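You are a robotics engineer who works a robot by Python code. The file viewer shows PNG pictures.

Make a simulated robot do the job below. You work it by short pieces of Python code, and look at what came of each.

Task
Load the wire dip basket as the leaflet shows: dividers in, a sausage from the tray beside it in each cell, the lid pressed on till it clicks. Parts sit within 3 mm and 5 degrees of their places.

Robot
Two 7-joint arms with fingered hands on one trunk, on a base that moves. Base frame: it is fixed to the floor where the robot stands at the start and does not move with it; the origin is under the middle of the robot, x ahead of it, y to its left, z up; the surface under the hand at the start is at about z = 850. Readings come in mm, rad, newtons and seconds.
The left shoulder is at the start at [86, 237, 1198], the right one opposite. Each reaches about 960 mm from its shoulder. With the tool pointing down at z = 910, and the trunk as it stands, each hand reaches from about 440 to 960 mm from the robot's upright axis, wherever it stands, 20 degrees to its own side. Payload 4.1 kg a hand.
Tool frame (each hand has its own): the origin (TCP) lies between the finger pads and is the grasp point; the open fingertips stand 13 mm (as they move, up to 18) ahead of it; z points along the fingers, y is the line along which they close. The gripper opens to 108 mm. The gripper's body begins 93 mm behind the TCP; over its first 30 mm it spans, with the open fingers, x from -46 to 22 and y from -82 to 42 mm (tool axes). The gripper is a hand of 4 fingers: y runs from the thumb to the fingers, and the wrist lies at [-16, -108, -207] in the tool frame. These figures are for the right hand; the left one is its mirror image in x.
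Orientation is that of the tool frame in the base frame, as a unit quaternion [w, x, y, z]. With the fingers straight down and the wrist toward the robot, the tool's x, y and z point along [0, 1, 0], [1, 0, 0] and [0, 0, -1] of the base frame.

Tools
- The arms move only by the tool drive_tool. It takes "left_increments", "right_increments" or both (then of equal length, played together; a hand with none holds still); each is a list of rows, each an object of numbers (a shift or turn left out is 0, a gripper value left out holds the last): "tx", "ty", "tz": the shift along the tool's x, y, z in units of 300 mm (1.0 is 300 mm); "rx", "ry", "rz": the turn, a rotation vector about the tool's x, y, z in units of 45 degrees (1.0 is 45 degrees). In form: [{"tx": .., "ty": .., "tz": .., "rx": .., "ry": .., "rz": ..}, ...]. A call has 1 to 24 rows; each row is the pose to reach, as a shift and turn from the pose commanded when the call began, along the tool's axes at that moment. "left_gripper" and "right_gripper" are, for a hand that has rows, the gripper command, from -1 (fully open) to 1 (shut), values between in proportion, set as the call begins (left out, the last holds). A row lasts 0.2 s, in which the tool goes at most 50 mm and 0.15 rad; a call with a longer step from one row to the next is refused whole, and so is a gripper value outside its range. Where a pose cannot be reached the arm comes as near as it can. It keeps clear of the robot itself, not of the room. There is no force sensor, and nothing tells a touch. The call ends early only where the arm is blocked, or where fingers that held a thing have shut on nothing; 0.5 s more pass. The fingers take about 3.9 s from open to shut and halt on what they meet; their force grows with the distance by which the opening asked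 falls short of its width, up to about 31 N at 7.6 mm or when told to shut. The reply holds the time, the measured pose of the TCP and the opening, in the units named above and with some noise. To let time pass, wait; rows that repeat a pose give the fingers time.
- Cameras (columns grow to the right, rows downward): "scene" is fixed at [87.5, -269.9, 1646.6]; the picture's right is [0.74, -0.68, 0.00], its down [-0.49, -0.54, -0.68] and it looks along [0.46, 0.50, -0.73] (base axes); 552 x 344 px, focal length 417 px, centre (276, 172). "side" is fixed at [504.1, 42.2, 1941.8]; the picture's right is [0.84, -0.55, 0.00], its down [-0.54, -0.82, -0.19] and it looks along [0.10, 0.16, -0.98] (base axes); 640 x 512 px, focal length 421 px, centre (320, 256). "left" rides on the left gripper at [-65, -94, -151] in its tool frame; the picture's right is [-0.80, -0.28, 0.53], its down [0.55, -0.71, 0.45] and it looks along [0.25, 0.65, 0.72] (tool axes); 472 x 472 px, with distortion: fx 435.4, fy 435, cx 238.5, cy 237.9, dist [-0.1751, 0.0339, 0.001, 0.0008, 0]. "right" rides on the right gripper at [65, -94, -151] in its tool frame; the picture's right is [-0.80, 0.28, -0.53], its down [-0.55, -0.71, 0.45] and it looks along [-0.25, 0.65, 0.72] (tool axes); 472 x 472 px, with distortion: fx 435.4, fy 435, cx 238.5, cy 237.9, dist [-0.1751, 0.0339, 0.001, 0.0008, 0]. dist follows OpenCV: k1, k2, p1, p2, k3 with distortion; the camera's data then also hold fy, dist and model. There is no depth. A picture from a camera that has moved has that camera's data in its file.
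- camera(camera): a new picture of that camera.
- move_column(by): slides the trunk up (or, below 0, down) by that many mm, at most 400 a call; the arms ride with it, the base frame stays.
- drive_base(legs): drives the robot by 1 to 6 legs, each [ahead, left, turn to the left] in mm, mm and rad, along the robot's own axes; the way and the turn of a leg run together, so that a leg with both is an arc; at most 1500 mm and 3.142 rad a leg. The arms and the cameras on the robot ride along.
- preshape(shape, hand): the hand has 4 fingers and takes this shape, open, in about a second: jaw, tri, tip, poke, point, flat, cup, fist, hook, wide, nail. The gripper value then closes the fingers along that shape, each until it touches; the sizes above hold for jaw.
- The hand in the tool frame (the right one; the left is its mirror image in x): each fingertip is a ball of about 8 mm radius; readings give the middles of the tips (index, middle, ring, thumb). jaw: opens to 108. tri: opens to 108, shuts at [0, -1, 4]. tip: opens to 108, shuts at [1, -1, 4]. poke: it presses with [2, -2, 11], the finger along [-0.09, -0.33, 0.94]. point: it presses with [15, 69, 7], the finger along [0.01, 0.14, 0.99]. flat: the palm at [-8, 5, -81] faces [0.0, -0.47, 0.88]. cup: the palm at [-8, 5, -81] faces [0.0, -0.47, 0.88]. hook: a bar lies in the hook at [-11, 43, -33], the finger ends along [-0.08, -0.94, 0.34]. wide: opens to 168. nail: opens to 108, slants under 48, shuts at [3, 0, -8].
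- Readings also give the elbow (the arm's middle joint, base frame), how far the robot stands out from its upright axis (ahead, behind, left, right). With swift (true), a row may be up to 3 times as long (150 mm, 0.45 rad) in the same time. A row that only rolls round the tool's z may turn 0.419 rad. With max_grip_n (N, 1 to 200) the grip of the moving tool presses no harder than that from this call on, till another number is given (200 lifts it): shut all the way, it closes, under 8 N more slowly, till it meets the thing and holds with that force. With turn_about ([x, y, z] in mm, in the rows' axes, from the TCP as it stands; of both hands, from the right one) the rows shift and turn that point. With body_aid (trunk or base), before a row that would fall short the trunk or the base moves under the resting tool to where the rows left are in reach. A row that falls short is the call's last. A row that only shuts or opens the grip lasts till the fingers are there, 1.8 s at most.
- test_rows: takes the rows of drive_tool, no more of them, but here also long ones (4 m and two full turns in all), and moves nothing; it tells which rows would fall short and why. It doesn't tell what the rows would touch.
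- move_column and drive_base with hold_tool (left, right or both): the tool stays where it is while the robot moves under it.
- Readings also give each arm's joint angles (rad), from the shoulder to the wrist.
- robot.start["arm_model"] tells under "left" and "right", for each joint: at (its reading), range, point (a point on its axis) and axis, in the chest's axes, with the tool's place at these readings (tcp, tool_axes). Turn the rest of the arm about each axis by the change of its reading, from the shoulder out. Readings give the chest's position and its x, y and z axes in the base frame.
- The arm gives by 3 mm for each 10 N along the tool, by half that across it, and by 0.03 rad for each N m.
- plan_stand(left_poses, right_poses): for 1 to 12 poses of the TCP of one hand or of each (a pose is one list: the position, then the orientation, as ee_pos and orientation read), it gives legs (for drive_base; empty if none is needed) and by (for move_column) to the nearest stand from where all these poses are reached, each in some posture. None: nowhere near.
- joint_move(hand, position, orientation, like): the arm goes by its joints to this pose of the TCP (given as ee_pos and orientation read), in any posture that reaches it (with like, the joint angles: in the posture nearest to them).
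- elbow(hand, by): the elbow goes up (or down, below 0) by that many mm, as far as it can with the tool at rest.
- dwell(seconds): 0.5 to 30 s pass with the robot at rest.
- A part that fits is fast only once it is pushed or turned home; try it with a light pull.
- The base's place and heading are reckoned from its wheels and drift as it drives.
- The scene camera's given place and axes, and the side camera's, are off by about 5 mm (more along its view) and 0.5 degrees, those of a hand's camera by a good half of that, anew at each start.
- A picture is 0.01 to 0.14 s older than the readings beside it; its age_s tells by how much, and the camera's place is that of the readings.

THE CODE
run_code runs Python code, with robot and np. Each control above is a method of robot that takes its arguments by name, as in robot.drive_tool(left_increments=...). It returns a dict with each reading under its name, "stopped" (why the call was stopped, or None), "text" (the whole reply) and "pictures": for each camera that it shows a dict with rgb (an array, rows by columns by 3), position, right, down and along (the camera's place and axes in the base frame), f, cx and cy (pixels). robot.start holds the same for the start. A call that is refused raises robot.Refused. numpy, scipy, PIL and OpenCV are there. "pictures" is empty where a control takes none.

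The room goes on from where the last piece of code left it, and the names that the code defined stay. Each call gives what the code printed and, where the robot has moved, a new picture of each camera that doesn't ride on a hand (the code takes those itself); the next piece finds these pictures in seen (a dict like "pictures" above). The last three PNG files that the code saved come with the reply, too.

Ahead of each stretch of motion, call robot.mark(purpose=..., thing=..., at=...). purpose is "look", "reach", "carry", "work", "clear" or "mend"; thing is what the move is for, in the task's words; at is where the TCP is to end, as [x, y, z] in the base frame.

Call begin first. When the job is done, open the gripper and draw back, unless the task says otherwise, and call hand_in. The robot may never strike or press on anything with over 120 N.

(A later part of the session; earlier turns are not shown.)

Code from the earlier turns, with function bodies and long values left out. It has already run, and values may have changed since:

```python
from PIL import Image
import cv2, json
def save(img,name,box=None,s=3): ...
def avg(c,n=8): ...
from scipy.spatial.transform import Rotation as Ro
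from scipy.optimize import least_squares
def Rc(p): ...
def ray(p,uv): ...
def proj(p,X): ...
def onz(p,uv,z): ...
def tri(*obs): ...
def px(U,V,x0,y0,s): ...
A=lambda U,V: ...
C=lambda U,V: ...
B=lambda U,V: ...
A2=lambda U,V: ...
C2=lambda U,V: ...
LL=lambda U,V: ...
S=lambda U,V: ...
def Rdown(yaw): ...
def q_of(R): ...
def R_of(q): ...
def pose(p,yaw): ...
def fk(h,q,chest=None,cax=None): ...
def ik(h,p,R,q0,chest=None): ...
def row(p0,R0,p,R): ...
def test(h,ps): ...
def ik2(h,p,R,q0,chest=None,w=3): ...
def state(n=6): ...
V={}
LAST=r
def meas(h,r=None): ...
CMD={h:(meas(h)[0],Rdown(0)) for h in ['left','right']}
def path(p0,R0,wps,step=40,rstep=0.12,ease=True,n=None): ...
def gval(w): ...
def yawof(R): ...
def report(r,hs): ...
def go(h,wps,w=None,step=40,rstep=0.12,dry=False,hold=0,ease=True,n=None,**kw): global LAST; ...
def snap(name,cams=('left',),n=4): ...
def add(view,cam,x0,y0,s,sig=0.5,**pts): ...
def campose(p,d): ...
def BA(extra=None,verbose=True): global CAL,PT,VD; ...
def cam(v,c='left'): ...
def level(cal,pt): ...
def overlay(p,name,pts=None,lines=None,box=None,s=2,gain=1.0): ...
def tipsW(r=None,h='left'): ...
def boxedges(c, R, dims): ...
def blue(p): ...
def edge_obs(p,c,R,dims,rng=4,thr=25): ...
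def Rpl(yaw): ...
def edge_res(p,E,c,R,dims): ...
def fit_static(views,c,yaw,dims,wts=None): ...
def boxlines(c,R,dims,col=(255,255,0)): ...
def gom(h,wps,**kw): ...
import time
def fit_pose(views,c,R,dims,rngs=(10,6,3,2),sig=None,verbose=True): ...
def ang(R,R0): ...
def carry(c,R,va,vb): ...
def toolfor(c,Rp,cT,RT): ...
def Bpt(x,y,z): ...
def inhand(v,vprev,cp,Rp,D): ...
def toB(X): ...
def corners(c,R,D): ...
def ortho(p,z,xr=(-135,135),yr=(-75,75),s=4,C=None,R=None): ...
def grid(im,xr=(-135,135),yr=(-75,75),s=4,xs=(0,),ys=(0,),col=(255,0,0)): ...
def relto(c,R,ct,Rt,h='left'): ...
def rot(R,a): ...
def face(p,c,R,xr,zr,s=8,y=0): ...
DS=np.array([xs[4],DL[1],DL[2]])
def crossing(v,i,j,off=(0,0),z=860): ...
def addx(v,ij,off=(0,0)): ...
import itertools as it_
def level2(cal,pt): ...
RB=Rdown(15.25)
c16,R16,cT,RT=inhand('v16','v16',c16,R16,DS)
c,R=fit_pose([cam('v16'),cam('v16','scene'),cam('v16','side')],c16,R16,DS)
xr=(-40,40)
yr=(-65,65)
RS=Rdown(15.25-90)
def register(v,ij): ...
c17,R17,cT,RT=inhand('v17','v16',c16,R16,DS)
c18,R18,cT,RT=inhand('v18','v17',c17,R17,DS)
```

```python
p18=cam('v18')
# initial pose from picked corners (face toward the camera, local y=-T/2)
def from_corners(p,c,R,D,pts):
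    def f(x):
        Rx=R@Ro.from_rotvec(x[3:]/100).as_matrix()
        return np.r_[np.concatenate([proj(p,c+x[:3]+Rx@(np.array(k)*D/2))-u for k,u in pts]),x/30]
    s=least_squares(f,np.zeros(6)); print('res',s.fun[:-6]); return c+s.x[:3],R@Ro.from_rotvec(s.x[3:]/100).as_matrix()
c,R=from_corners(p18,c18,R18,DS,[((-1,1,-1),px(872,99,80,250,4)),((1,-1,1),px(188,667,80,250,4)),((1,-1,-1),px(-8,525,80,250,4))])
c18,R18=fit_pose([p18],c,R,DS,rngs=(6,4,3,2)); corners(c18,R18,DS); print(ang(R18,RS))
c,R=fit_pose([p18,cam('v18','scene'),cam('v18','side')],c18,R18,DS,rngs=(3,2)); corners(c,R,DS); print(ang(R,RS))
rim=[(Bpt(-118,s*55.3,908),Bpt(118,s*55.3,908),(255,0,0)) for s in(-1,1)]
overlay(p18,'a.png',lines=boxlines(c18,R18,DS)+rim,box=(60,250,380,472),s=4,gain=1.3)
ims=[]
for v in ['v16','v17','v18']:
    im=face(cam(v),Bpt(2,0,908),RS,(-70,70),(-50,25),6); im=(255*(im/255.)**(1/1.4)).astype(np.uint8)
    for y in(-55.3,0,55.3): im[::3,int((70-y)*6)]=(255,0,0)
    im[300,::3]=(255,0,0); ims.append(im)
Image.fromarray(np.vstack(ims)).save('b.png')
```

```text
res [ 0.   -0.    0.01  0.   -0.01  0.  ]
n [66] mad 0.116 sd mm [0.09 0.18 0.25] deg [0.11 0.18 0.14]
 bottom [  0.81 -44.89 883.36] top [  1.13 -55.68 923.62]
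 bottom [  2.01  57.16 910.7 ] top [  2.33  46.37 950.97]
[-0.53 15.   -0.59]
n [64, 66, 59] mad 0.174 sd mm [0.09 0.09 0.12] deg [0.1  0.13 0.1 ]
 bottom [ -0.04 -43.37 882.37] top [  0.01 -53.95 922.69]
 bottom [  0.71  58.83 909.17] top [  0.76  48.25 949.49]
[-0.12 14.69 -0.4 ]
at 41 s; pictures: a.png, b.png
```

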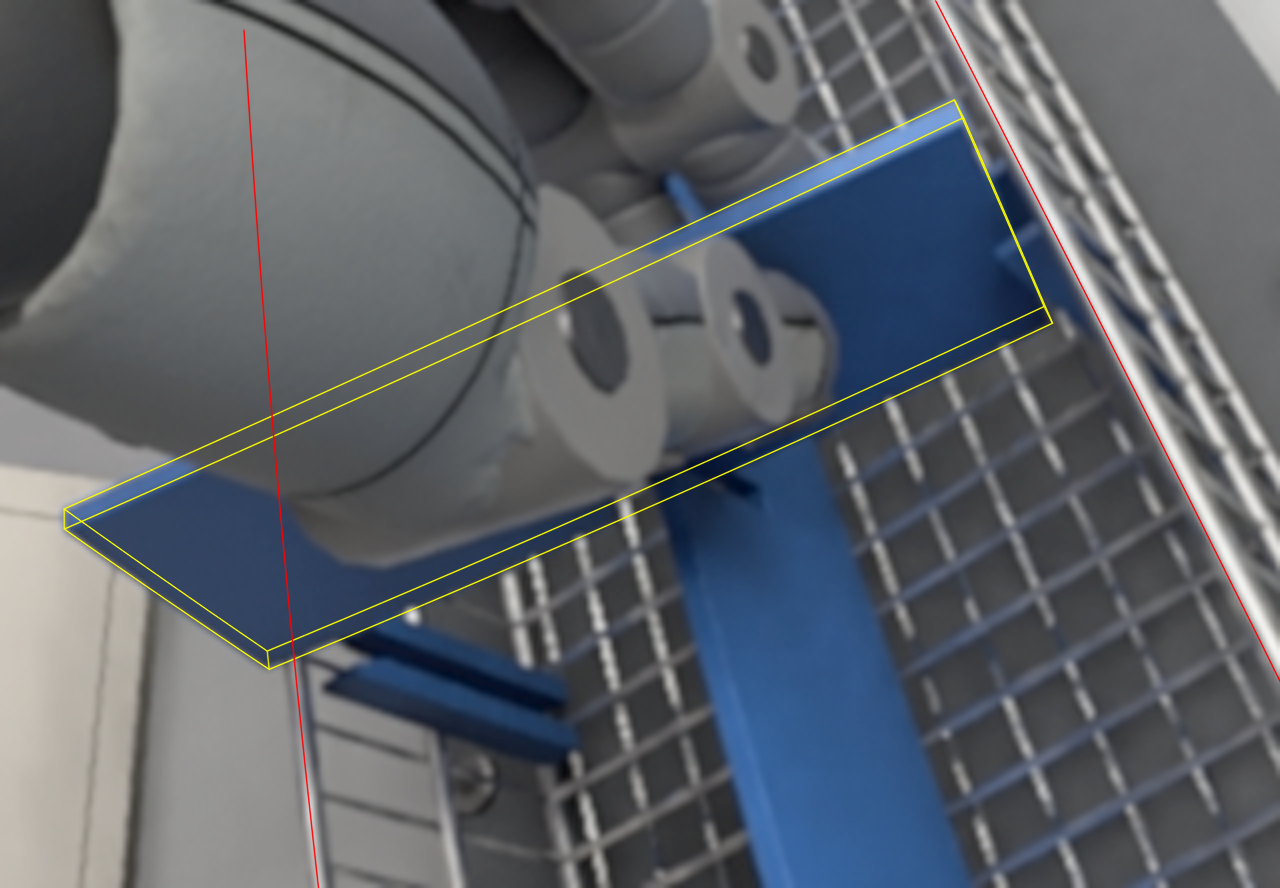

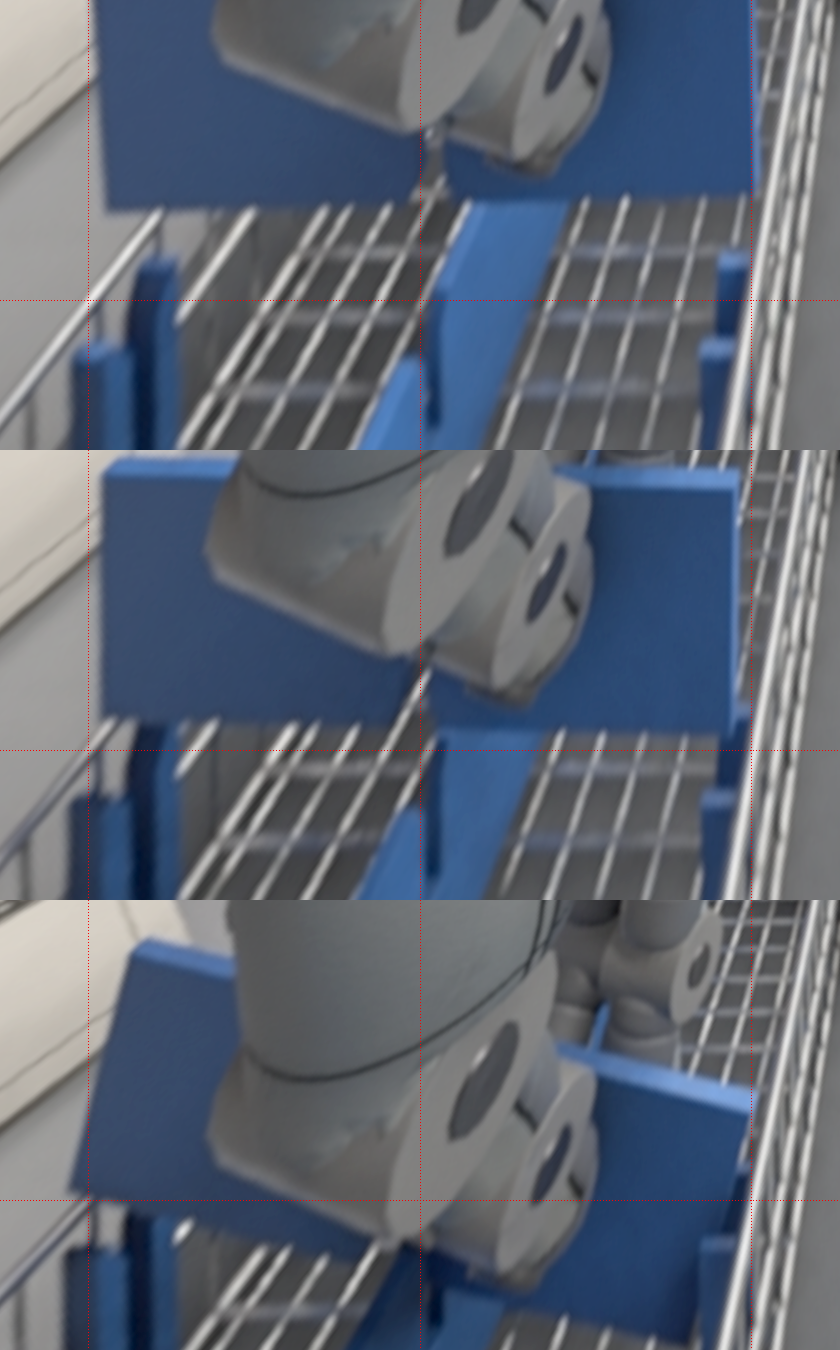

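```python
def byF(y,z,th,x=0.6):
    R=rot(RS,[0,th,0]); return Bpt(x,y,z)-R@np.array([DS[0]/2,0,DS[2]/2]),R
for a in [(54.2,911.5,10),(51.5,911.5,4.5)]: corners(*byF(*a),DS)
robot.mark(purpose='mend',thing='short divider',at=[343,388,925])
r=go('left',[relto(c18,R18,*byF(54.2,911.8,10,1)),relto(c18,R18,*byF(51.5,911.5,4.5))],step=6,rstep=.04)
time.sleep(.5)
o=snap('v19',('left','scene','side'))
register('v19',list(it_.product([3,2,1,0],[-2,-4])))
c19,R19,cT,RT=inhand('v19','v18',c18,R18,DS); corners(c19,R19,DS); print(ang(R19,RS))
def faceview(v):
    im=face(cam(v),Bpt(2,0,908),RS,(-70,70),(-50,55),7); im=(255*(im/255.)**(1/1.4)).astype(np.uint8)
    for y in(-55.4,-.3,54.9): im[::3,int((70-y)*7)]=(255,0,0)
    im[350,::3]=(255,0,0); Image.fromarray(im).save('b.png')
faceview('v19')
overlay(cam('v19'),'a.png',box=(60,250,380,472),s=4,gain=1.3)
```

```text
bottom [  0.6  -49.85 893.15] top [  0.6  -57.09 934.2 ]
 bottom [  0.6  54.2 911.5] top [  0.6   46.96 952.55]
 bottom [  0.6  -53.83 903.21] top [  0.6  -57.1  944.77]
 bottom [  0.6  51.5 911.5] top [  0.6   48.23 953.06]
left pos [339.8 385.6 932.8] cmd [339.55 386.14 932.46] rot err deg [ 0.01  0.14 -0.15] w 0.1 
  tips [[-10.2, 6.8, 3.8], [10.5, 5.7, 5.2], [26.7, -4.2, -71.0], [-1.1, -6.0, 3.0]] 
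  q [0.607, 1.524, -1.698, 1.775, -0.279, 0.586, 0.965] elbow [169.8, 609.1, 1390.3]
stopped None t 42.8 chest [5.7, 4.0, 1410.8]
registered [ 0.34  0.45 -0.15 -0.41  0.41  0.11] rms 0.16619711760725084
n [83] mad 0.101 sd mm [0.05 0.13 0.18] deg [0.09 0.15 0.12]
plate [361.06 391.56 924.61] [ 0.33 -0.18 89.63] in tool [23.13 -1.63  4.07] [ 6.58  9.83 -2.36]
 bottom [ -0.56 -54.5  904.07] top [ -0.64 -54.26 945.76]
 bottom [  0.11  51.15 903.47] top [  0.04  51.39 945.16]
[ 0.1  -0.33 -0.37]
at 43 s; pictures: scene, side, b.png, a.png
```

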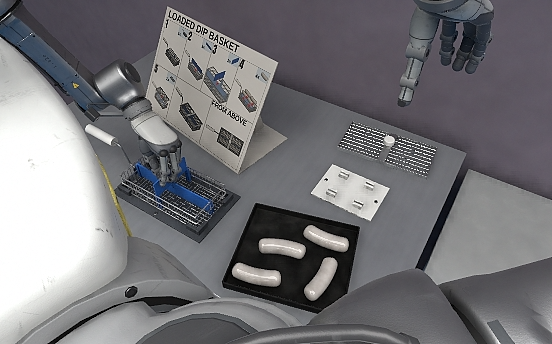

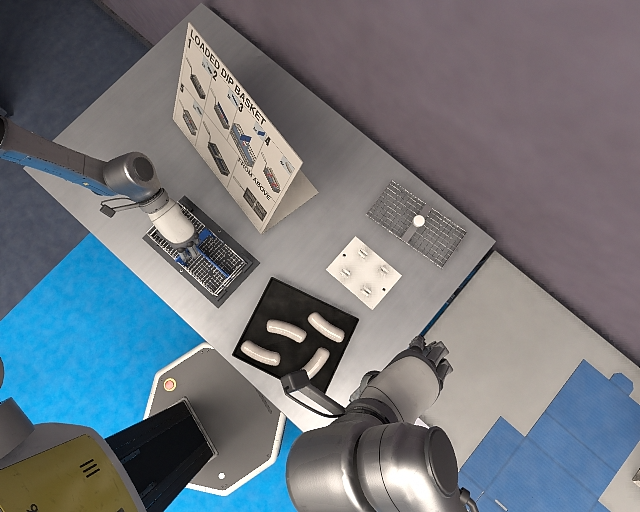

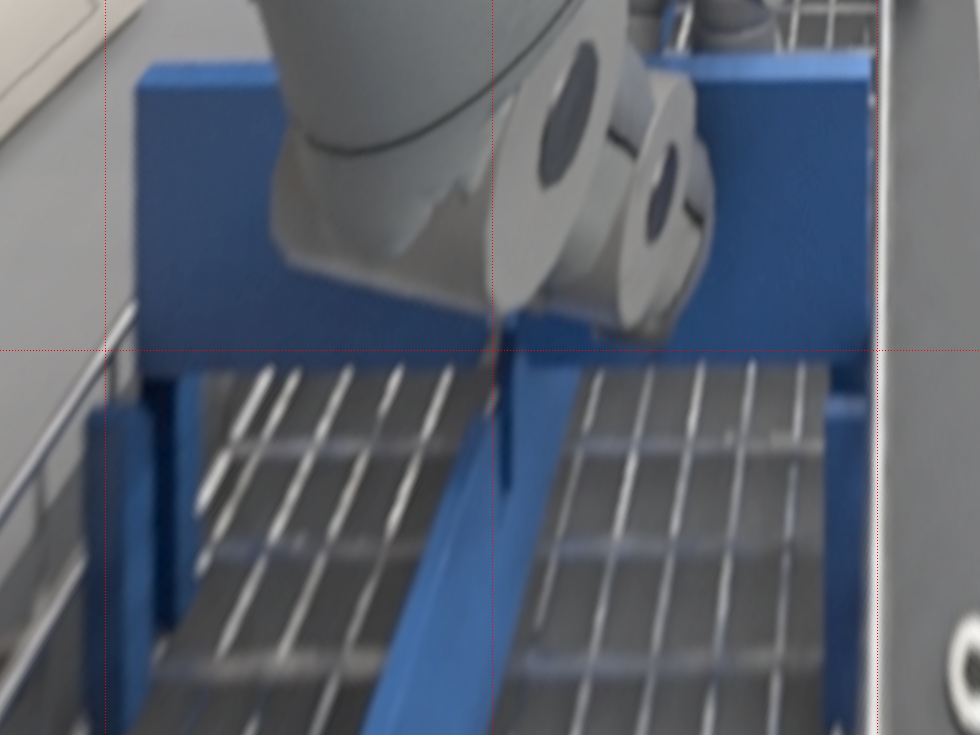

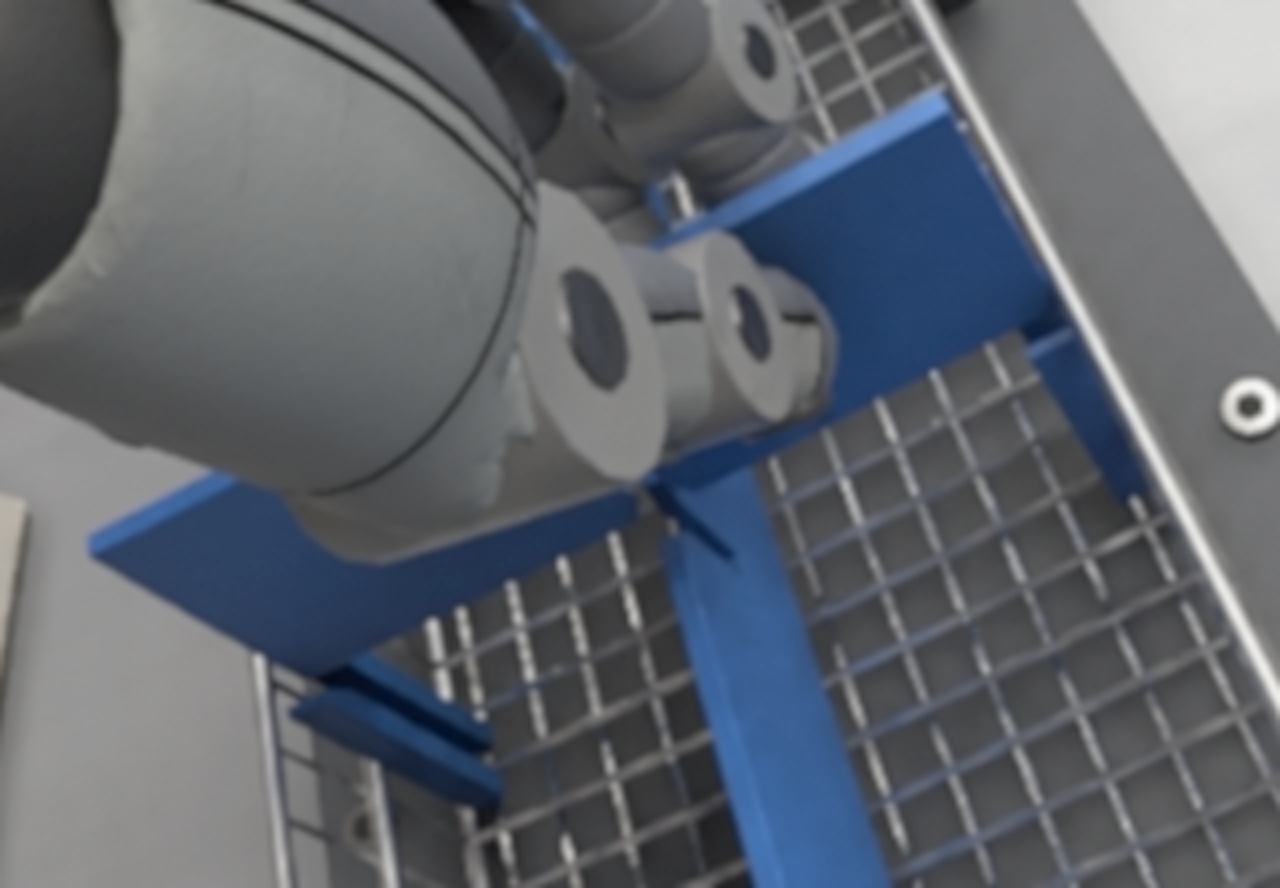

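```python
robot.mark(purpose='work',thing='short divider',at=[340,387,892])
r=go('left',[relto(c19,R19,Bpt(0.4,-1,921),RS),relto(c19,R19,Bpt(0.4,-1,901),RS)],step=6)
time.sleep(.5)
o=snap('v20',('left','scene','side'))
register('v20',list(it_.product([3,2,1],[-2,-3,-4])))
c20,R20,cT,RT=inhand('v20','v19',c19,R19,DS); corners(c20,R20,DS); print(ang(R20,RS))
print([toB(t) for t in tipsW()])
faceview('v20')
overlay(cam('v20','scene'),'a.png',box=(130,130,230,230),s=9)
```

```text
left pos [338.8 387.5 910.9] cmd [339.83 387.06 908.71] rot err deg [-0.12  0.45 -0.11] w 0.1 
  tips [[-9.1, 7.6, 4.1], [6.9, 6.2, 5.2], [26.7, -4.2, -71.0], [-1.1, -6.0, 3.0]] 
  q [0.574, 1.473, -1.691, 1.714, -0.262, 0.593, 0.925] elbow [173.8, 608.8, 1372.5]
stopped None t 44.3 chest [5.5, 3.8, 1410.8]
registered [-0.05 -0.19  0.24  0.24 -0.05  0.02] rms 0.08961992902199878
n [52] mad 0.127 sd mm [0.08 0.24 0.36] deg [0.21 0.42 0.36]
plate [360.67 392.83 901.5 ] [-0.36  0.92 88.53] in tool [23.79 -1.18  5.25] [ 6.88 11.05 -3.75]
 bottom [ -0.14 -54.11 879.9 ] top [ -0.41 -54.7  921.58]
 bottom [  2.55  51.5  881.41] top [  2.28  50.91 923.09]
[ 0.36  0.82 -1.46]
[array([ -5.86, -34.  , 909.37]), array([ -5.4 , -18.42, 905.35]), array([ 12.41,  14.94, 975.18]), array([  7.35, -25.53, 907.45])]
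at 44 s; pictures: scene, side, b.png, a.png
```

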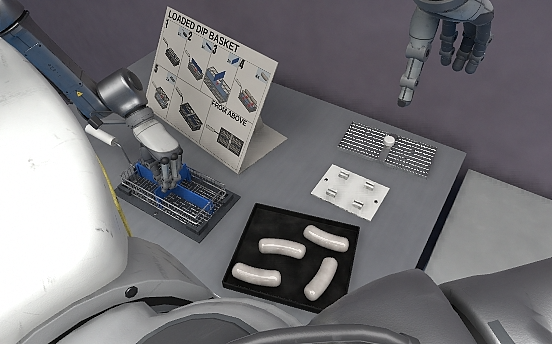

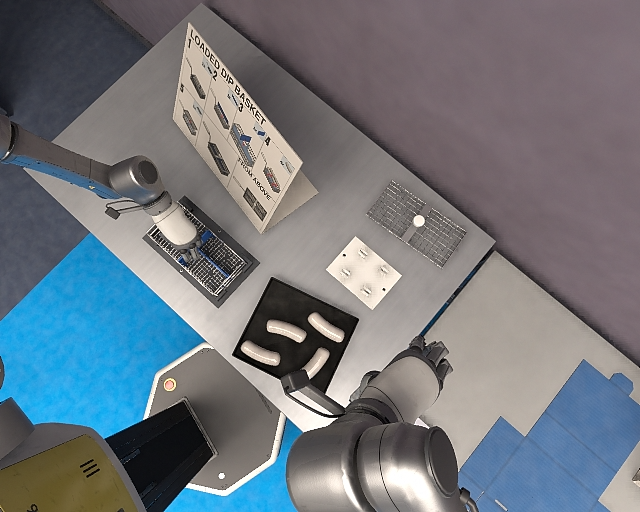

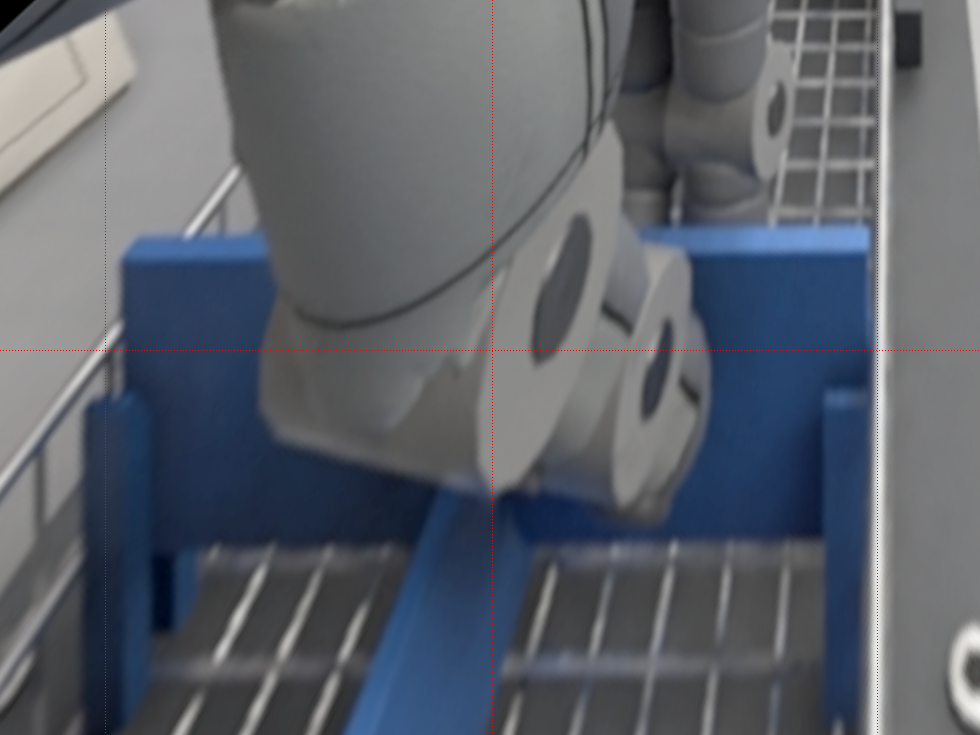

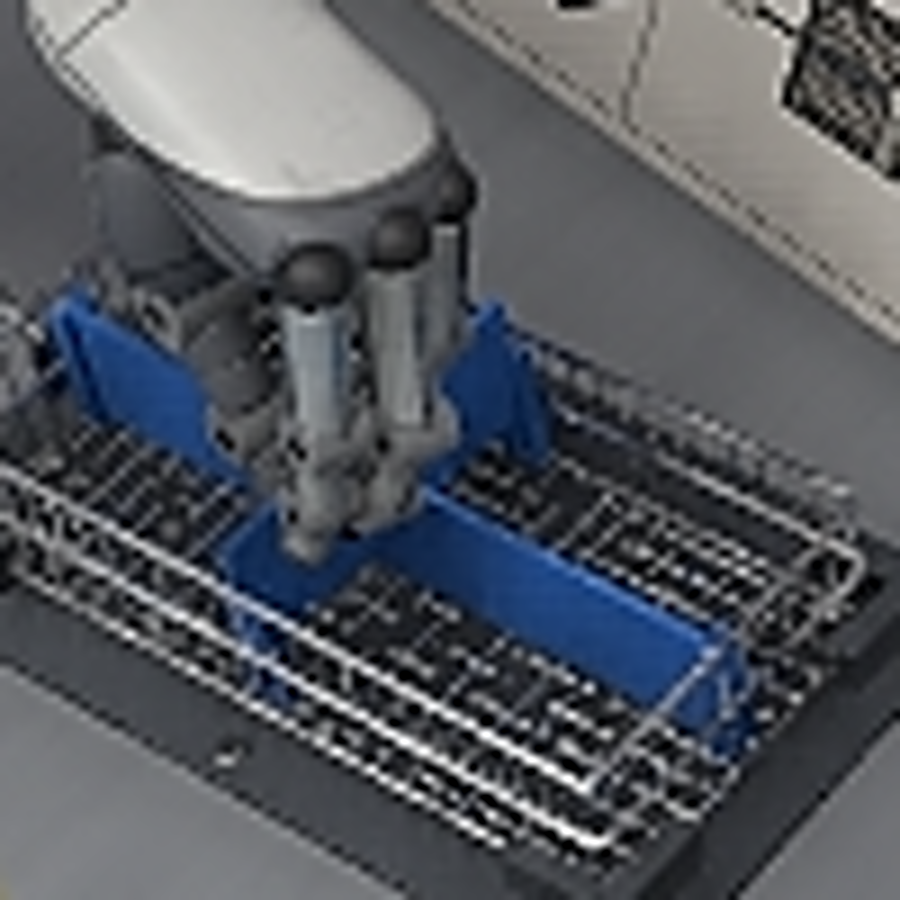

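```python
p0,R0_=CMD['left']
r=go('left',[(p0+RB[:,1]*.3+[0,0,-20.5],rot(R0_,[0,-.6,0]))],step=6)
time.sleep(.5)
o=snap('v21',('left','scene','side'))
register('v21',list(it_.product([3,2,1],[-2,-3,-4])))
c21,R21,cT,RT=inhand('v21','v20',c20,R20,DS); corners(c21,R21,DS); print(ang(R21,RS))
print([toB(t) for t in tipsW()])
faceview('v21')
overlay(cam('v21','scene'),'a.png',box=(130,130,230,230),s=9)
```

```text
left pos [340.1 387.  891.1] cmd [340.12 387.14 888.21] rot err deg [ 0.01 -0.14 -0.16] w 0.1 
  tips [[-9.2, 7.6, 4.1], [10.9, 6.7, 4.9], [26.7, -4.2, -71.0], [-1.1, -6.0, 3.0]] 
  q [0.552, 1.429, -1.684, 1.667, -0.25, 0.593, 0.901] elbow [180.3, 604.3, 1354.1]
stopped None t 45.7 chest [4.3, 1.8, 1412.0]
registered [-0.61 -0.24  0.25  0.25 -0.45  0.17] rms 0.19346678453007307
n [41] mad 0.077 sd mm [0.04 0.19 0.23] deg [0.19 0.18 0.18]
plate [362.24 391.27 880.77] [-0.44  3.19 87.46] in tool [23.99 -0.25  6.28] [ 8.22 12.6  -4.96]
 bottom [ -2.48 -52.39 857.77] top [ -3.8  -54.06 899.4 ]
 bottom [  2.1   53.08 862.14] top [  0.78  51.41 903.77]
[ 1.76  2.33 -2.52]
[array([ -6.66, -32.99, 889.59]), array([ -6.91, -13.34, 885.21]), array([ 11.52,  16.08, 955.38]), array([  6.53, -24.4 , 887.65])]
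at 46 s; pictures: scene, side, b.png, a.png
```

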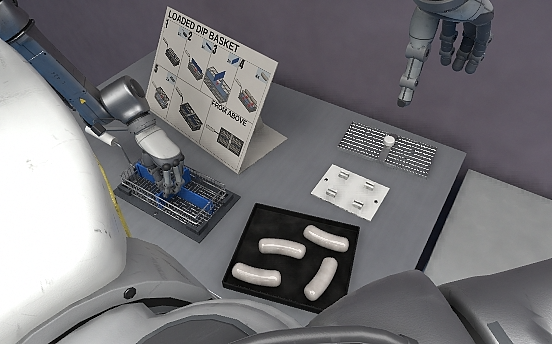

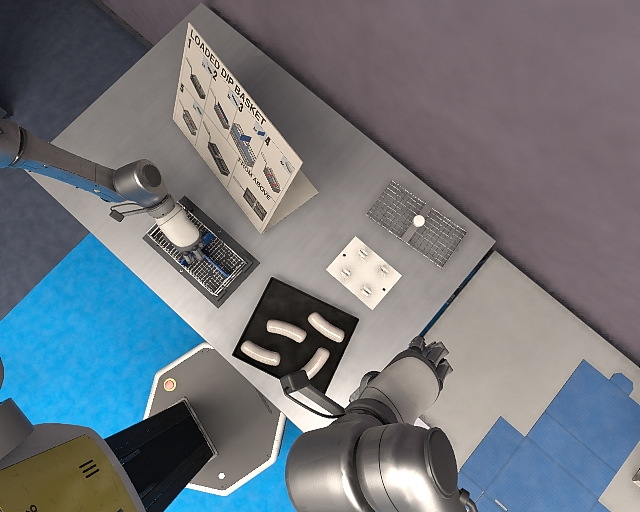

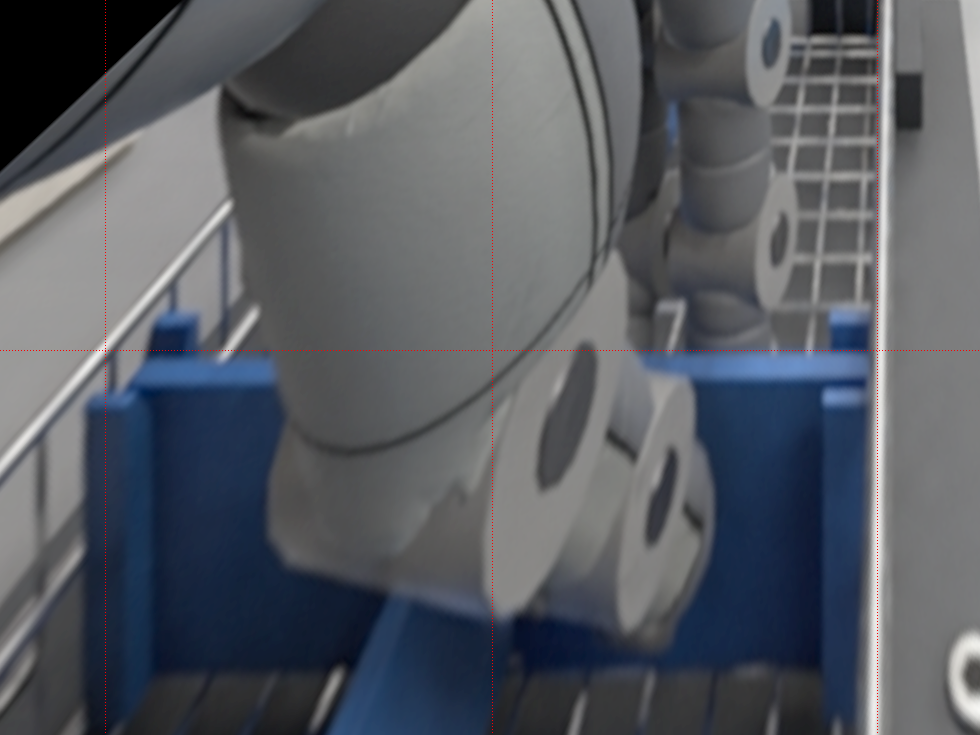

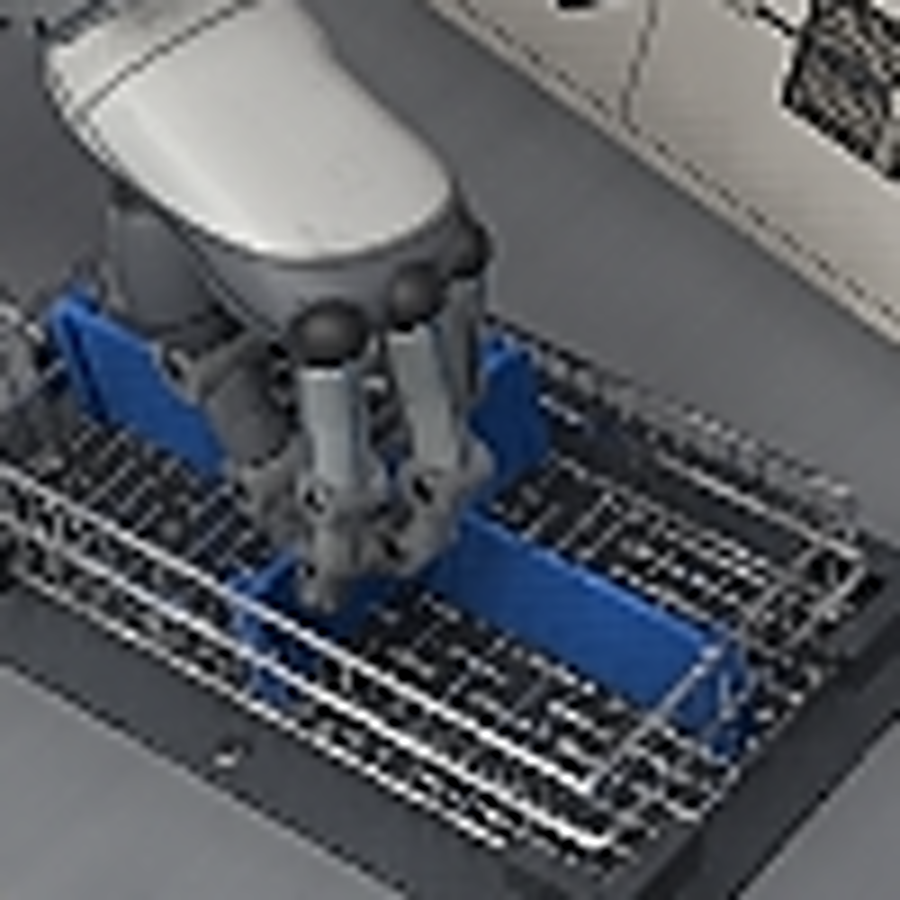

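```python
robot.mark(purpose='clear',thing='short divider',at=[340,387,950])
p0,R0_=CMD['left']
r=go('left',[(p0+[0,0,2],R0_)],w=20,n=1,hold=3)
from scipy.ndimage import label
def contour(p,seed,thr=None,up=4,half=60):
    u=proj(p,seed); H,W=p['rgb'].shape[:2]
    x0,y0=max(0,int(u[0]-half)),max(0,int(u[1]-half)); im=p['rgb'][y0:int(u[1]+half),x0:int(u[0]+half),0]
    im=cv2.resize(im,None,fx=up,fy=up,interpolation=cv2.INTER_CUBIC)
    m=im>(thr or 85); lb,_=label(m); m=(lb==lb[int((u[1]-y0)*up),int((u[0]-x0)*up)]).astype(np.uint8)
    c=max(cv2.findContours(m,cv2.RETR_EXTERNAL,cv2.CHAIN_APPROX_NONE)[0],key=len)[:,0]
    c=(c+.5)/up+[x0,y0]; return c[::max(1,len(c)//90)]
def axis_pts(x,n=41): # cx,cy,z,yaw,half length,sag,r  (c = middle of the chord)
    t=np.linspace(-1,1,n); R=Rdown(x[3]); return x[:3]+np.outer(t*x[4],R[:,0])+np.outer(x[5]*(1-t*t),R[:,1])
def raydist(rays,A):
    o,d=rays; v=A-o; return np.sqrt(np.maximum((v*v).sum(1)[None]-(d@v.T)**2,0)).min(1)
def rays_of(p,c): return np.array(p['position']),np.array([ray(p,u)[1] for u in c])
SA={}
for k,(U,W,yw) in dict(s1=(285,620,34),s2=(468,455,40),s3=(740,445,22),s4=(672,700,-68)).items():
    c0=onz(cam('v1','side'),px(U,W,220,265,7),872)
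    views=[cam('v1','scene'),cam('v1','side')]+([cam('v16')] if k in('s1','s2') else [])
    rs=[rays_of(p,contour(p,c0,70 if 'dist' in p else 90,half=45)) for p in views]
    f=lambda x: np.concatenate([raydist(r_,axis_pts(x))-x[6] for r_ in rs])
    s=least_squares(f,np.r_[c0,yw,38,0,16],loss='cauchy',f_scale=1.5); SA[k]=s.x
    print(k,s.x,'mad',np.median(abs(s.fun)).round(2))
T0=np.array([440,60,0.])
ims=[]
for c in['side','scene']:
    im=ortho(cam('v1',c),872,(-150,150),(-150,150),2,T0,Rdown(31))
    for k,x in SA.items():
        for a in axis_pts(x,9):
            q=Rdown(31).T@(a-T0); cv2.circle(im,(int((150-q[0])*2),int((150-q[1])*2)),1,(255,0,0),-1)
    ims.append((255*(im/255.)**.7).astype(np.uint8))
Image.fromarray(np.hstack(ims)).save('a.png')
print('tray NL top',tri((cam('v16'),px(807,251,0,0,2.5)),(cam('v1','scene'),px(73,548,210,190,6))),'bottom',tri((cam('v16'),px(831,289,0,0,2.5)),(cam('v1','scene'),px(80,585,210,190,6))))
```

```text
left pos [337.7 384.8 890.6] cmd [340.12 387.14 890.21] rot err deg [ 0.02 -0.13 -0.04] w 18.9 
  tips [[-9.2, 17.8, 3.5], [9.7, 16.9, 3.8], [27.2, -6.3, -65.8], [0.9, -19.1, 3.1]] 
  q [0.552, 1.429, -1.684, 1.67, -0.25, 0.592, 0.902] elbow [180.3, 604.3, 1354.1]
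stopped None t 47.0 chest [4.6, 1.8, 1411.8]
s1 [359.18  80.17 875.95  33.98  36.62  -3.83  15.39] mad 0.44
s2 [440.65  91.56 876.08  37.77  36.19   3.39  15.5 ] mad 0.44
s3 [529.47  44.54 875.99  21.78  36.24  -3.53  15.62] mad 0.32
s4 [451.31 -14.51 874.67 -75.55  35.72   3.51  16.07] mad 0.32
tray NL top (array([297.47, 116.26, 874.31]), array([0.06, 0.03])) bottom (array([297.  , 114.28, 852.68]), array([0.53, 0.26]))
at 47 s; pictures: scene, side, a.png
```

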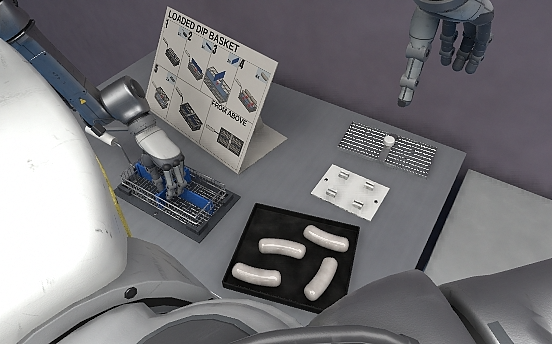

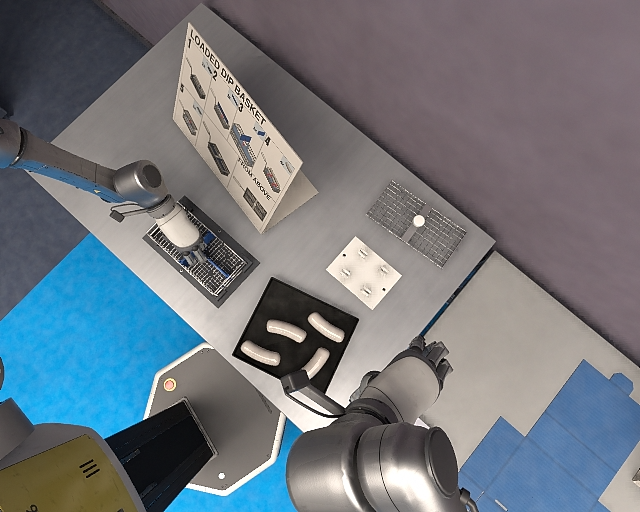

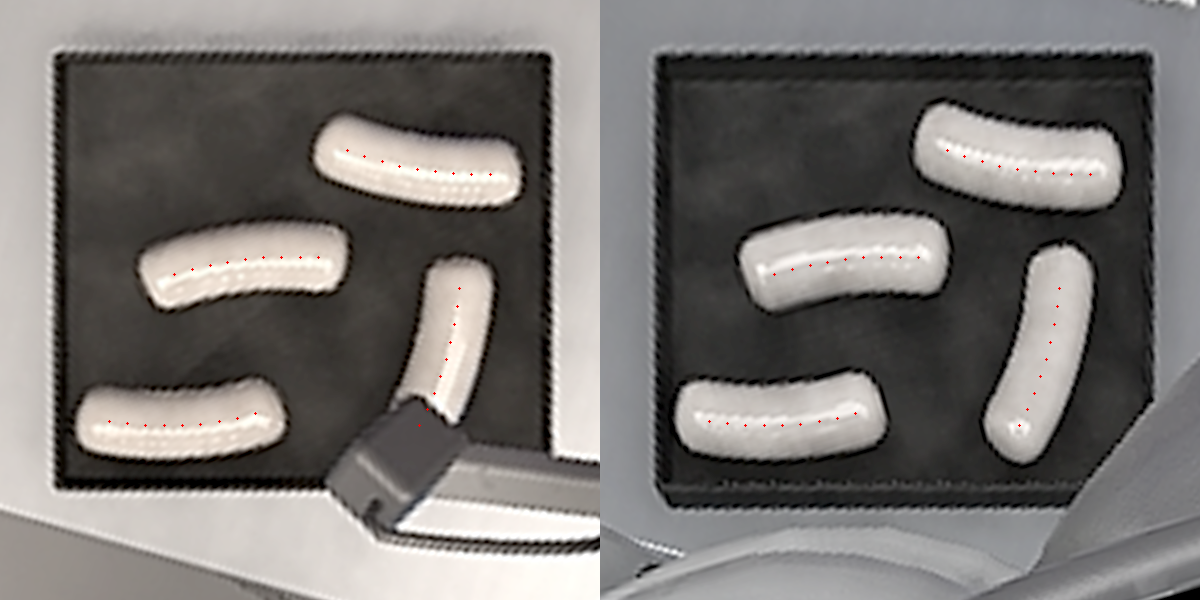

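```python
save(V['v8']['left'],'a.png',(60,0,200,85),8); save(V['v11']['left'],'b.png',(105,50,235,165),8)
def saus_grasp(x,tilt,dz=2.0):
    R=Rdown(x[3]); mid=x[:3]+R[:,1]*x[5]; mid[2]=875.5+dz
    Rt=rot(R,[tilt,0,0]); return mid-Rt@np.array([0,0,3.5]),Rt
pg,Rg=saus_grasp(SA['s2'],0)
p0,R0_=CMD['left']
wp=[(p0+[0,0,35],R0_),(p0+[8,-35,65],rot(Rdown(-65),[-4,-4,0])),([400,200,965],Rdown(5)),(pg+[0,0,55],Rg)]
go('left',wp+[(pg,Rg)],dry=True,rstep=.135)
test('left',wp+[(pg,Rg),(pg+[0,0,80],Rg),(Bpt(59,27,955),rot(RB,[-5,0,0])),(Bpt(59,27,915),rot(RB,[-5,0,0])),(Bpt(59,-27,955),rot(RB,[8,0,0])),(Bpt(59,-27,915),rot(RB,[8,0,0])),(Bpt(-59,-27,955),rot(RB,[8,0,0]))]+[(saus_grasp(SA['s1'],10)[0]+[0,0,d],saus_grasp(SA['s1'],10)[1]) for d in(70,0)])
print(rot(RB,[10,0,0]))
```

```text
20 every row is in reach
left fingertips at the last pose, as now bent (base frame): [[462.0, 97.0, 879.0], [450.0, 111.0, 879.0], [421.0, 111.0, 948.0], [427.0, 82.0, 880.0]]
every row is in reach
left fingertips at the last pose, as now bent (base frame): [[375.0, 80.0, 875.0], [363.0, 95.0, 876.0], [345.0, 103.0, 947.0], [339.0, 68.0, 883.0]]
[[-0.26  0.95 -0.17]
 [ 0.96  0.26 -0.05]
 [ 0.   -0.17 -0.98]]
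at 47 s; pictures: scene, side, a.png, b.png
```

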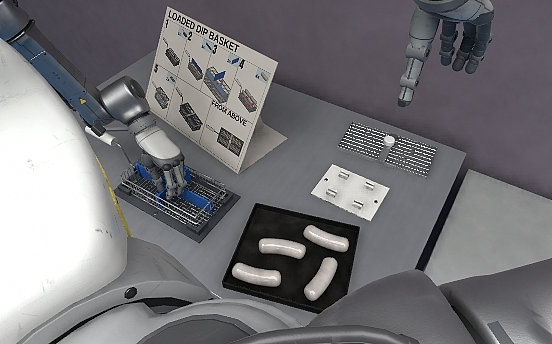

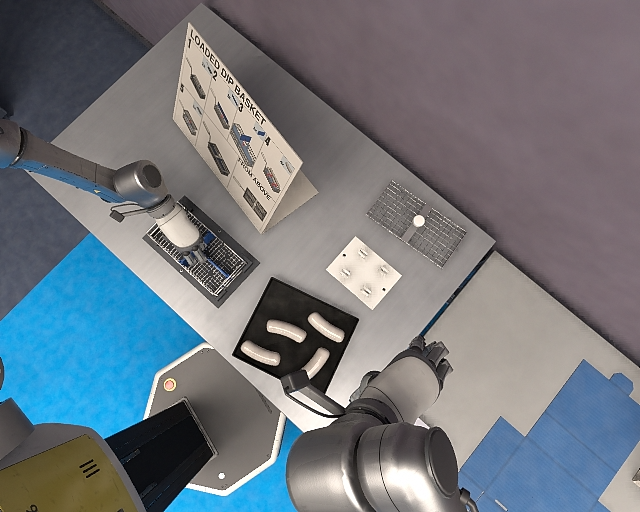

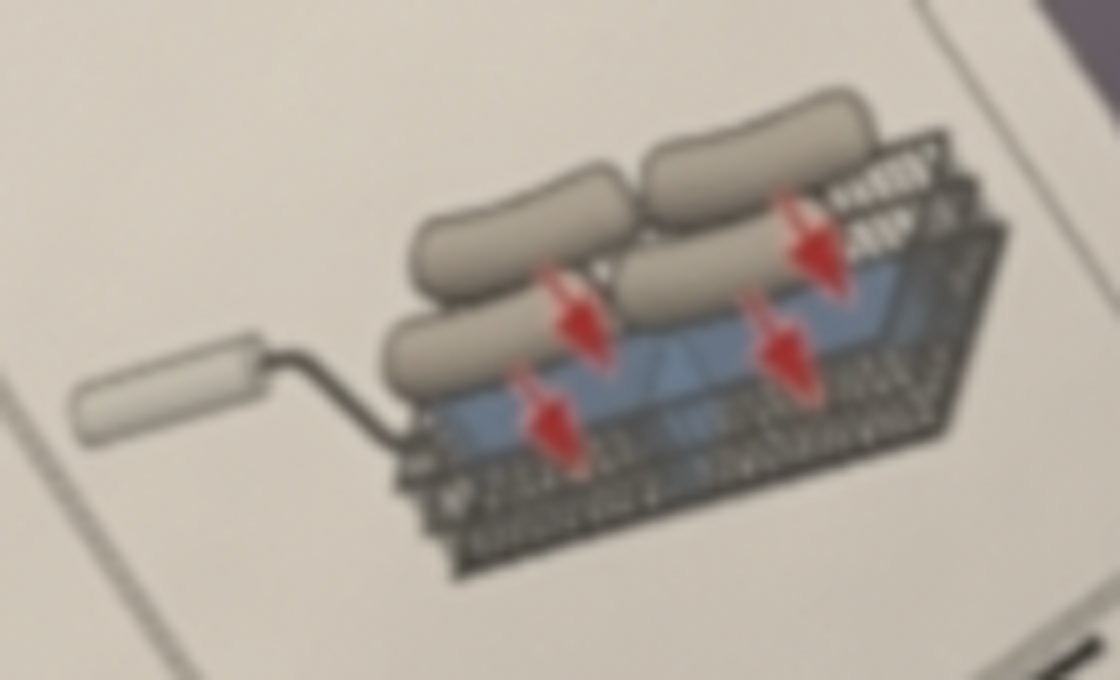

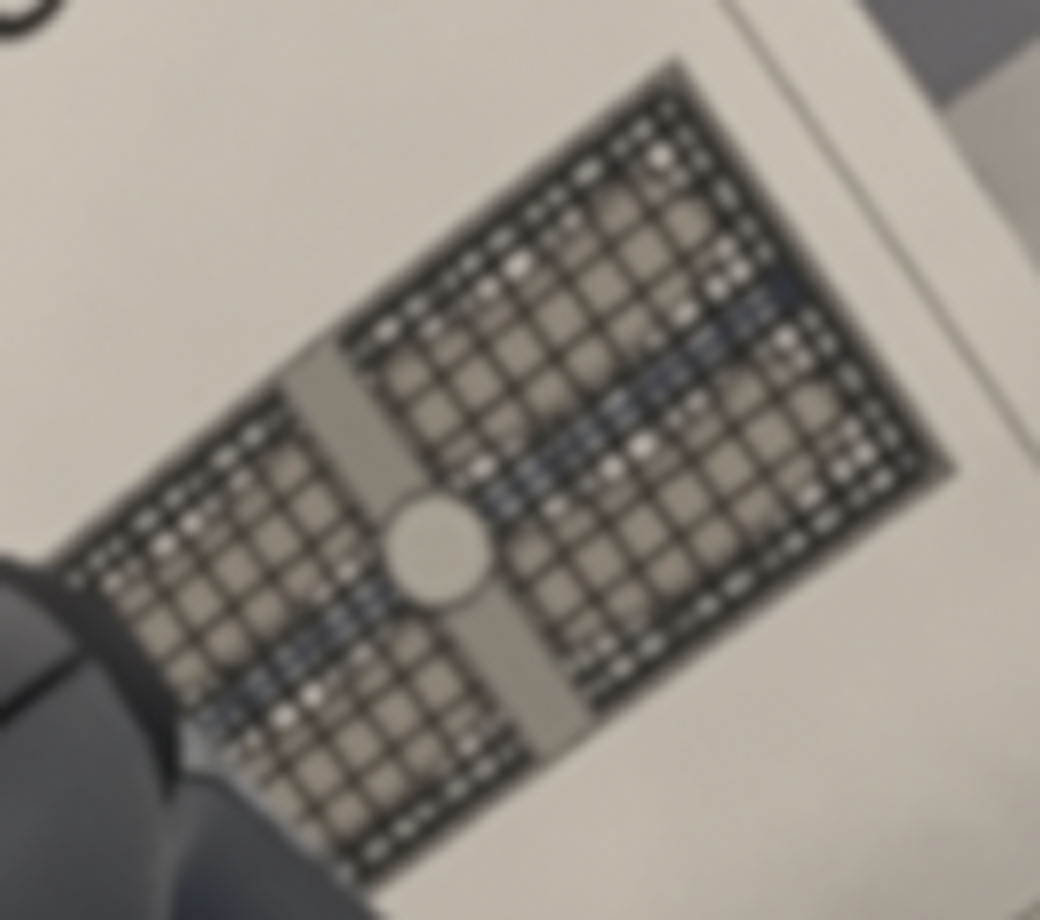

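```python
def flip(x,d): x=x.copy(); x[3]+=d; x[5]*=-1; return x
s2f=flip(SA['s2'],-180); s4f=flip(SA['s4'],180)
pg,Rg=saus_grasp(s2f,0)
w1=[(p0+[0,0,35],R0_),(p0+[8,-35,65],rot(Rdown(-80),[-4,-4,0])),([400,200,965],Rdown(-120)),(pg+[0,0,55],Rg),(pg,Rg),(pg+[0,0,60],Rg),([430,160,965],Rdown(-90)),([400,280,965],Rdown(-30)),(Bpt(59,27,955),RB),(Bpt(59,27,915),RB)]
test('left',w1)
pg4,Rg4=saus_grasp(s4f,0)
w2=[(Bpt(59,27,955),RB),([420,150,965],Rdown(60)),(pg4+[0,0,60],Rg4),(pg4,Rg4),(pg4+[0,0,60],Rg4),([420,150,965],Rdown(60)),(Bpt(-59,-27,955),RB)]
test('left',w1+w2)
q=np.array(LAST['left_joint angles']); ch=LAST['chest position']; pp,RR=CMD['left']
for w in w1+w2:
    for p_,R_ in path(pp,RR,[w],ease=False): q,e,m=ik2('left',p_,R_,q,ch,w=.5)
    pp,RR=np.array(w[0],float),w[1]; print(pp,round(yawof(RR)),q,round(e,1),round(m,2),fk('left',q,ch)[2][[3,5]].round().tolist())
```

```text
every row is in reach
left fingertips at the last pose, as now bent (base frame): [[392.0, 452.0, 913.0], [386.0, 470.0, 913.0], [359.0, 480.0, 982.0], [354.0, 452.0, 914.0]]
every row is in reach
left fingertips at the last pose, as now bent (base frame): [[371.0, 324.0, 953.0], [365.0, 342.0, 953.0], [338.0, 352.0, 1022.0], [332.0, 324.0, 954.0]]
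[340.12 387.14 925.21] -76 [ 0.59  1.49 -1.68  1.72 -0.29  0.61  0.97] 0.0 0.79 [[174.0, 610.0, 1379.0], [360.0, 527.0, 1112.0]]
[348.12 352.14 955.21] -80 [ 0.66  1.54 -1.69  1.89 -0.46  0.45  1.09] 0.0 0.62 [[175.0, 611.0, 1401.0], [357.0, 478.0, 1153.0]]
[400. 200. 965.] -120 [ 1.07  1.11 -1.79  1.78 -0.98  0.72  1.39] 0.0 0.73 [[336.0, 524.0, 1363.0], [468.0, 286.0, 1172.0]]
[443.33  93.63 936.  ] -142 [ 1.13  0.72 -1.74  1.46 -1.01  0.98  1.25] 0.0 0.83 [[414.0, 407.0, 1309.0], [539.0, 147.0, 1143.0]]
[443.33  93.63 881.  ] -142 [ 1.04  0.65 -1.73  1.32 -1.04  0.98  1.18] 0.0 0.84 [[405.0, 392.0, 1269.0], [539.0, 147.0, 1088.0]]
[443.33  93.63 941.  ] -142 [ 1.11  0.73 -1.69  1.47 -1.05  1.01  1.28] 0.0 0.88 [[410.0, 411.0, 1305.0], [539.0, 147.0, 1148.0]]
[430. 160. 965.] -90 [ 1.    1.1  -1.67  1.83 -1.24  0.45  2.06] 0.0 0.69 [[329.0, 526.0, 1345.0], [446.0, 268.0, 1172.0]]
[400. 280. 965.] -30 [-0.21  0.82 -0.1   2.12 -2.28  1.05  3.  ] 0.0 0.0 [[28.0, 516.0, 1149.0], [314.0, 348.0, 1172.0]]
[373.02 456.24 955.  ] 15 [-0.34  0.25  0.6   2.11 -2.59  1.32  2.94] 0.0 0.06 [[-39.0, 346.0, 1059.0], [264.0, 443.0, 1162.0]]
[373.02 456.24 915.  ] 15 [-0.32  0.14  0.63  2.03 -2.62  1.24  2.81] 0.0 0.19 [[-33.0, 308.0, 1048.0], [264.0, 443.0, 1122.0]]
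[373.02 456.24 955.  ] 15 [-0.28  0.13  0.7   2.12 -2.62  1.38  2.8 ] 0.0 0.2 [[-17.0, 306.0, 1043.0], [264.0, 443.0, 1162.0]]
[420. 150. 965.] 60 [-0.58 -0.4   0.3   2.25 -2.86  0.87  3.  ] 211.6 0.0 [[-81.0, 88.0, 1091.0], [223.0, 232.0, 1100.0]]
[452.19 -17.91 941.  ] 104 [ 0.17 -0.4  -0.57  1.34 -0.73 -2.01  2.3 ] 69.0 0.0 [[146.0, 72.0, 1075.0], [435.0, -92.0, 1113.0]]
[452.19 -17.91 881.  ] 104 [ 0.26 -0.4  -0.56  1.13 -0.59 -2.01  2.45] 32.2 0.0 [[174.0, 69.0, 1083.0], [455.0, -111.0, 1071.0]]
[452.19 -17.91 941.  ] 104 [ 0.17 -0.4  -0.57  1.34 -0.73 -2.01  2.3 ] 69.0 0.0 [[146.0, 72.0, 1075.0], [435.0, -92.0, 1113.0]]
[420. 150. 965.] 60 [-0.09 -0.15 -0.59  1.96 -0.86 -1.87  1.3 ] 0.0 0.14 [[65.0, 166.0, 1035.0], [352.0, 64.0, 1172.0]]
[351.96 328.19 955.  ] 15 [-0.44  0.49 -0.34  2.39 -0.14 -1.31  0.75] 0.0 0.12 [[-75.0, 402.0, 1094.0], [243.0, 315.0, 1162.0]]
at 47 s; pictures: scene, side
```

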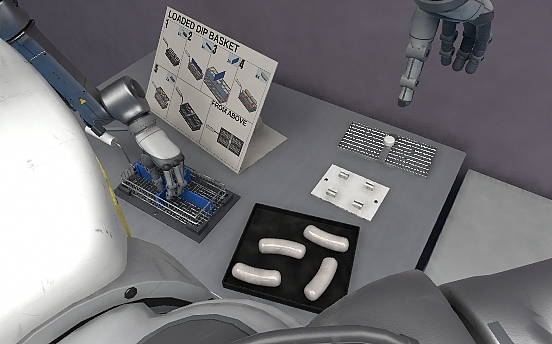

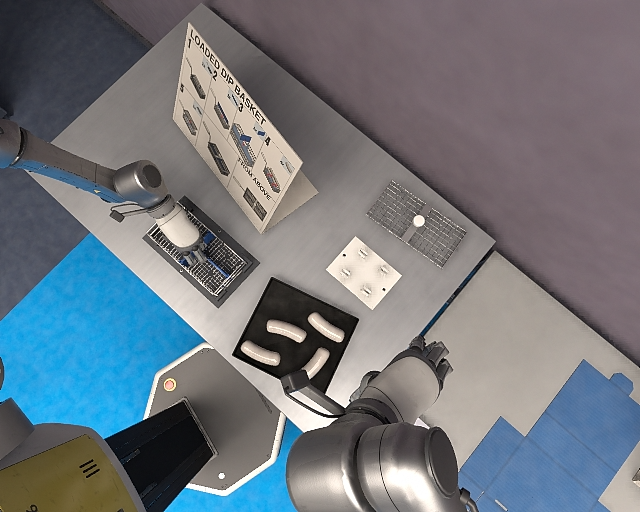

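```python
pg,Rg=saus_grasp(s2f,-6,3.5)
robot.mark(purpose='reach',thing='sausage',at=pg.round().tolist())
wp=[(p0+[0,0,35],R0_),(p0+[8,-35,65],rot(Rdown(-80),[-5,-4,0])),([400,200,960],rot(Rdown(-120),[-6,0,0])),(pg+[0,0,50],Rg)]
go('left',wp,dry=True)
r=go('left',wp,w=50)
time.sleep(.5)
o=snap('v22',('left','scene','side'))
allax=[a for x in SA.values() for a in axis_pts(x,5)]
overlay(cam('v22'),'a.png',allax+list(tipsW()),s=2)
overlay(cam('v22','scene'),'b.png',box=(105,130,245,250),s=7)
```

```text
13 every row is in reach
left fingertips at the last pose, as now bent (base frame): [[423.0, 89.0, 932.0], [435.0, 75.0, 932.0], [469.0, 80.0, 998.0], [458.0, 104.0, 929.0]]
left pos [442.   92.9 932. ] cmd [443.62  93.86 932.48] rot err deg [0.1  0.21 0.17] w 48.0 
  tips [[-9.3, 32.9, 3.5], [10.7, 32.7, 4.2], [26.6, -6.2, -60.0], [2.6, -32.6, 2.7]] 
  q [1.171, 0.717, -1.862, 1.431, -0.78, 0.962, 1.084] elbow [416.1, 398.8, 1320.1]
stopped None t 50.7 chest [7.1, 0.2, 1409.9]
at 51 s; pictures: scene, side, a.png, b.png
```

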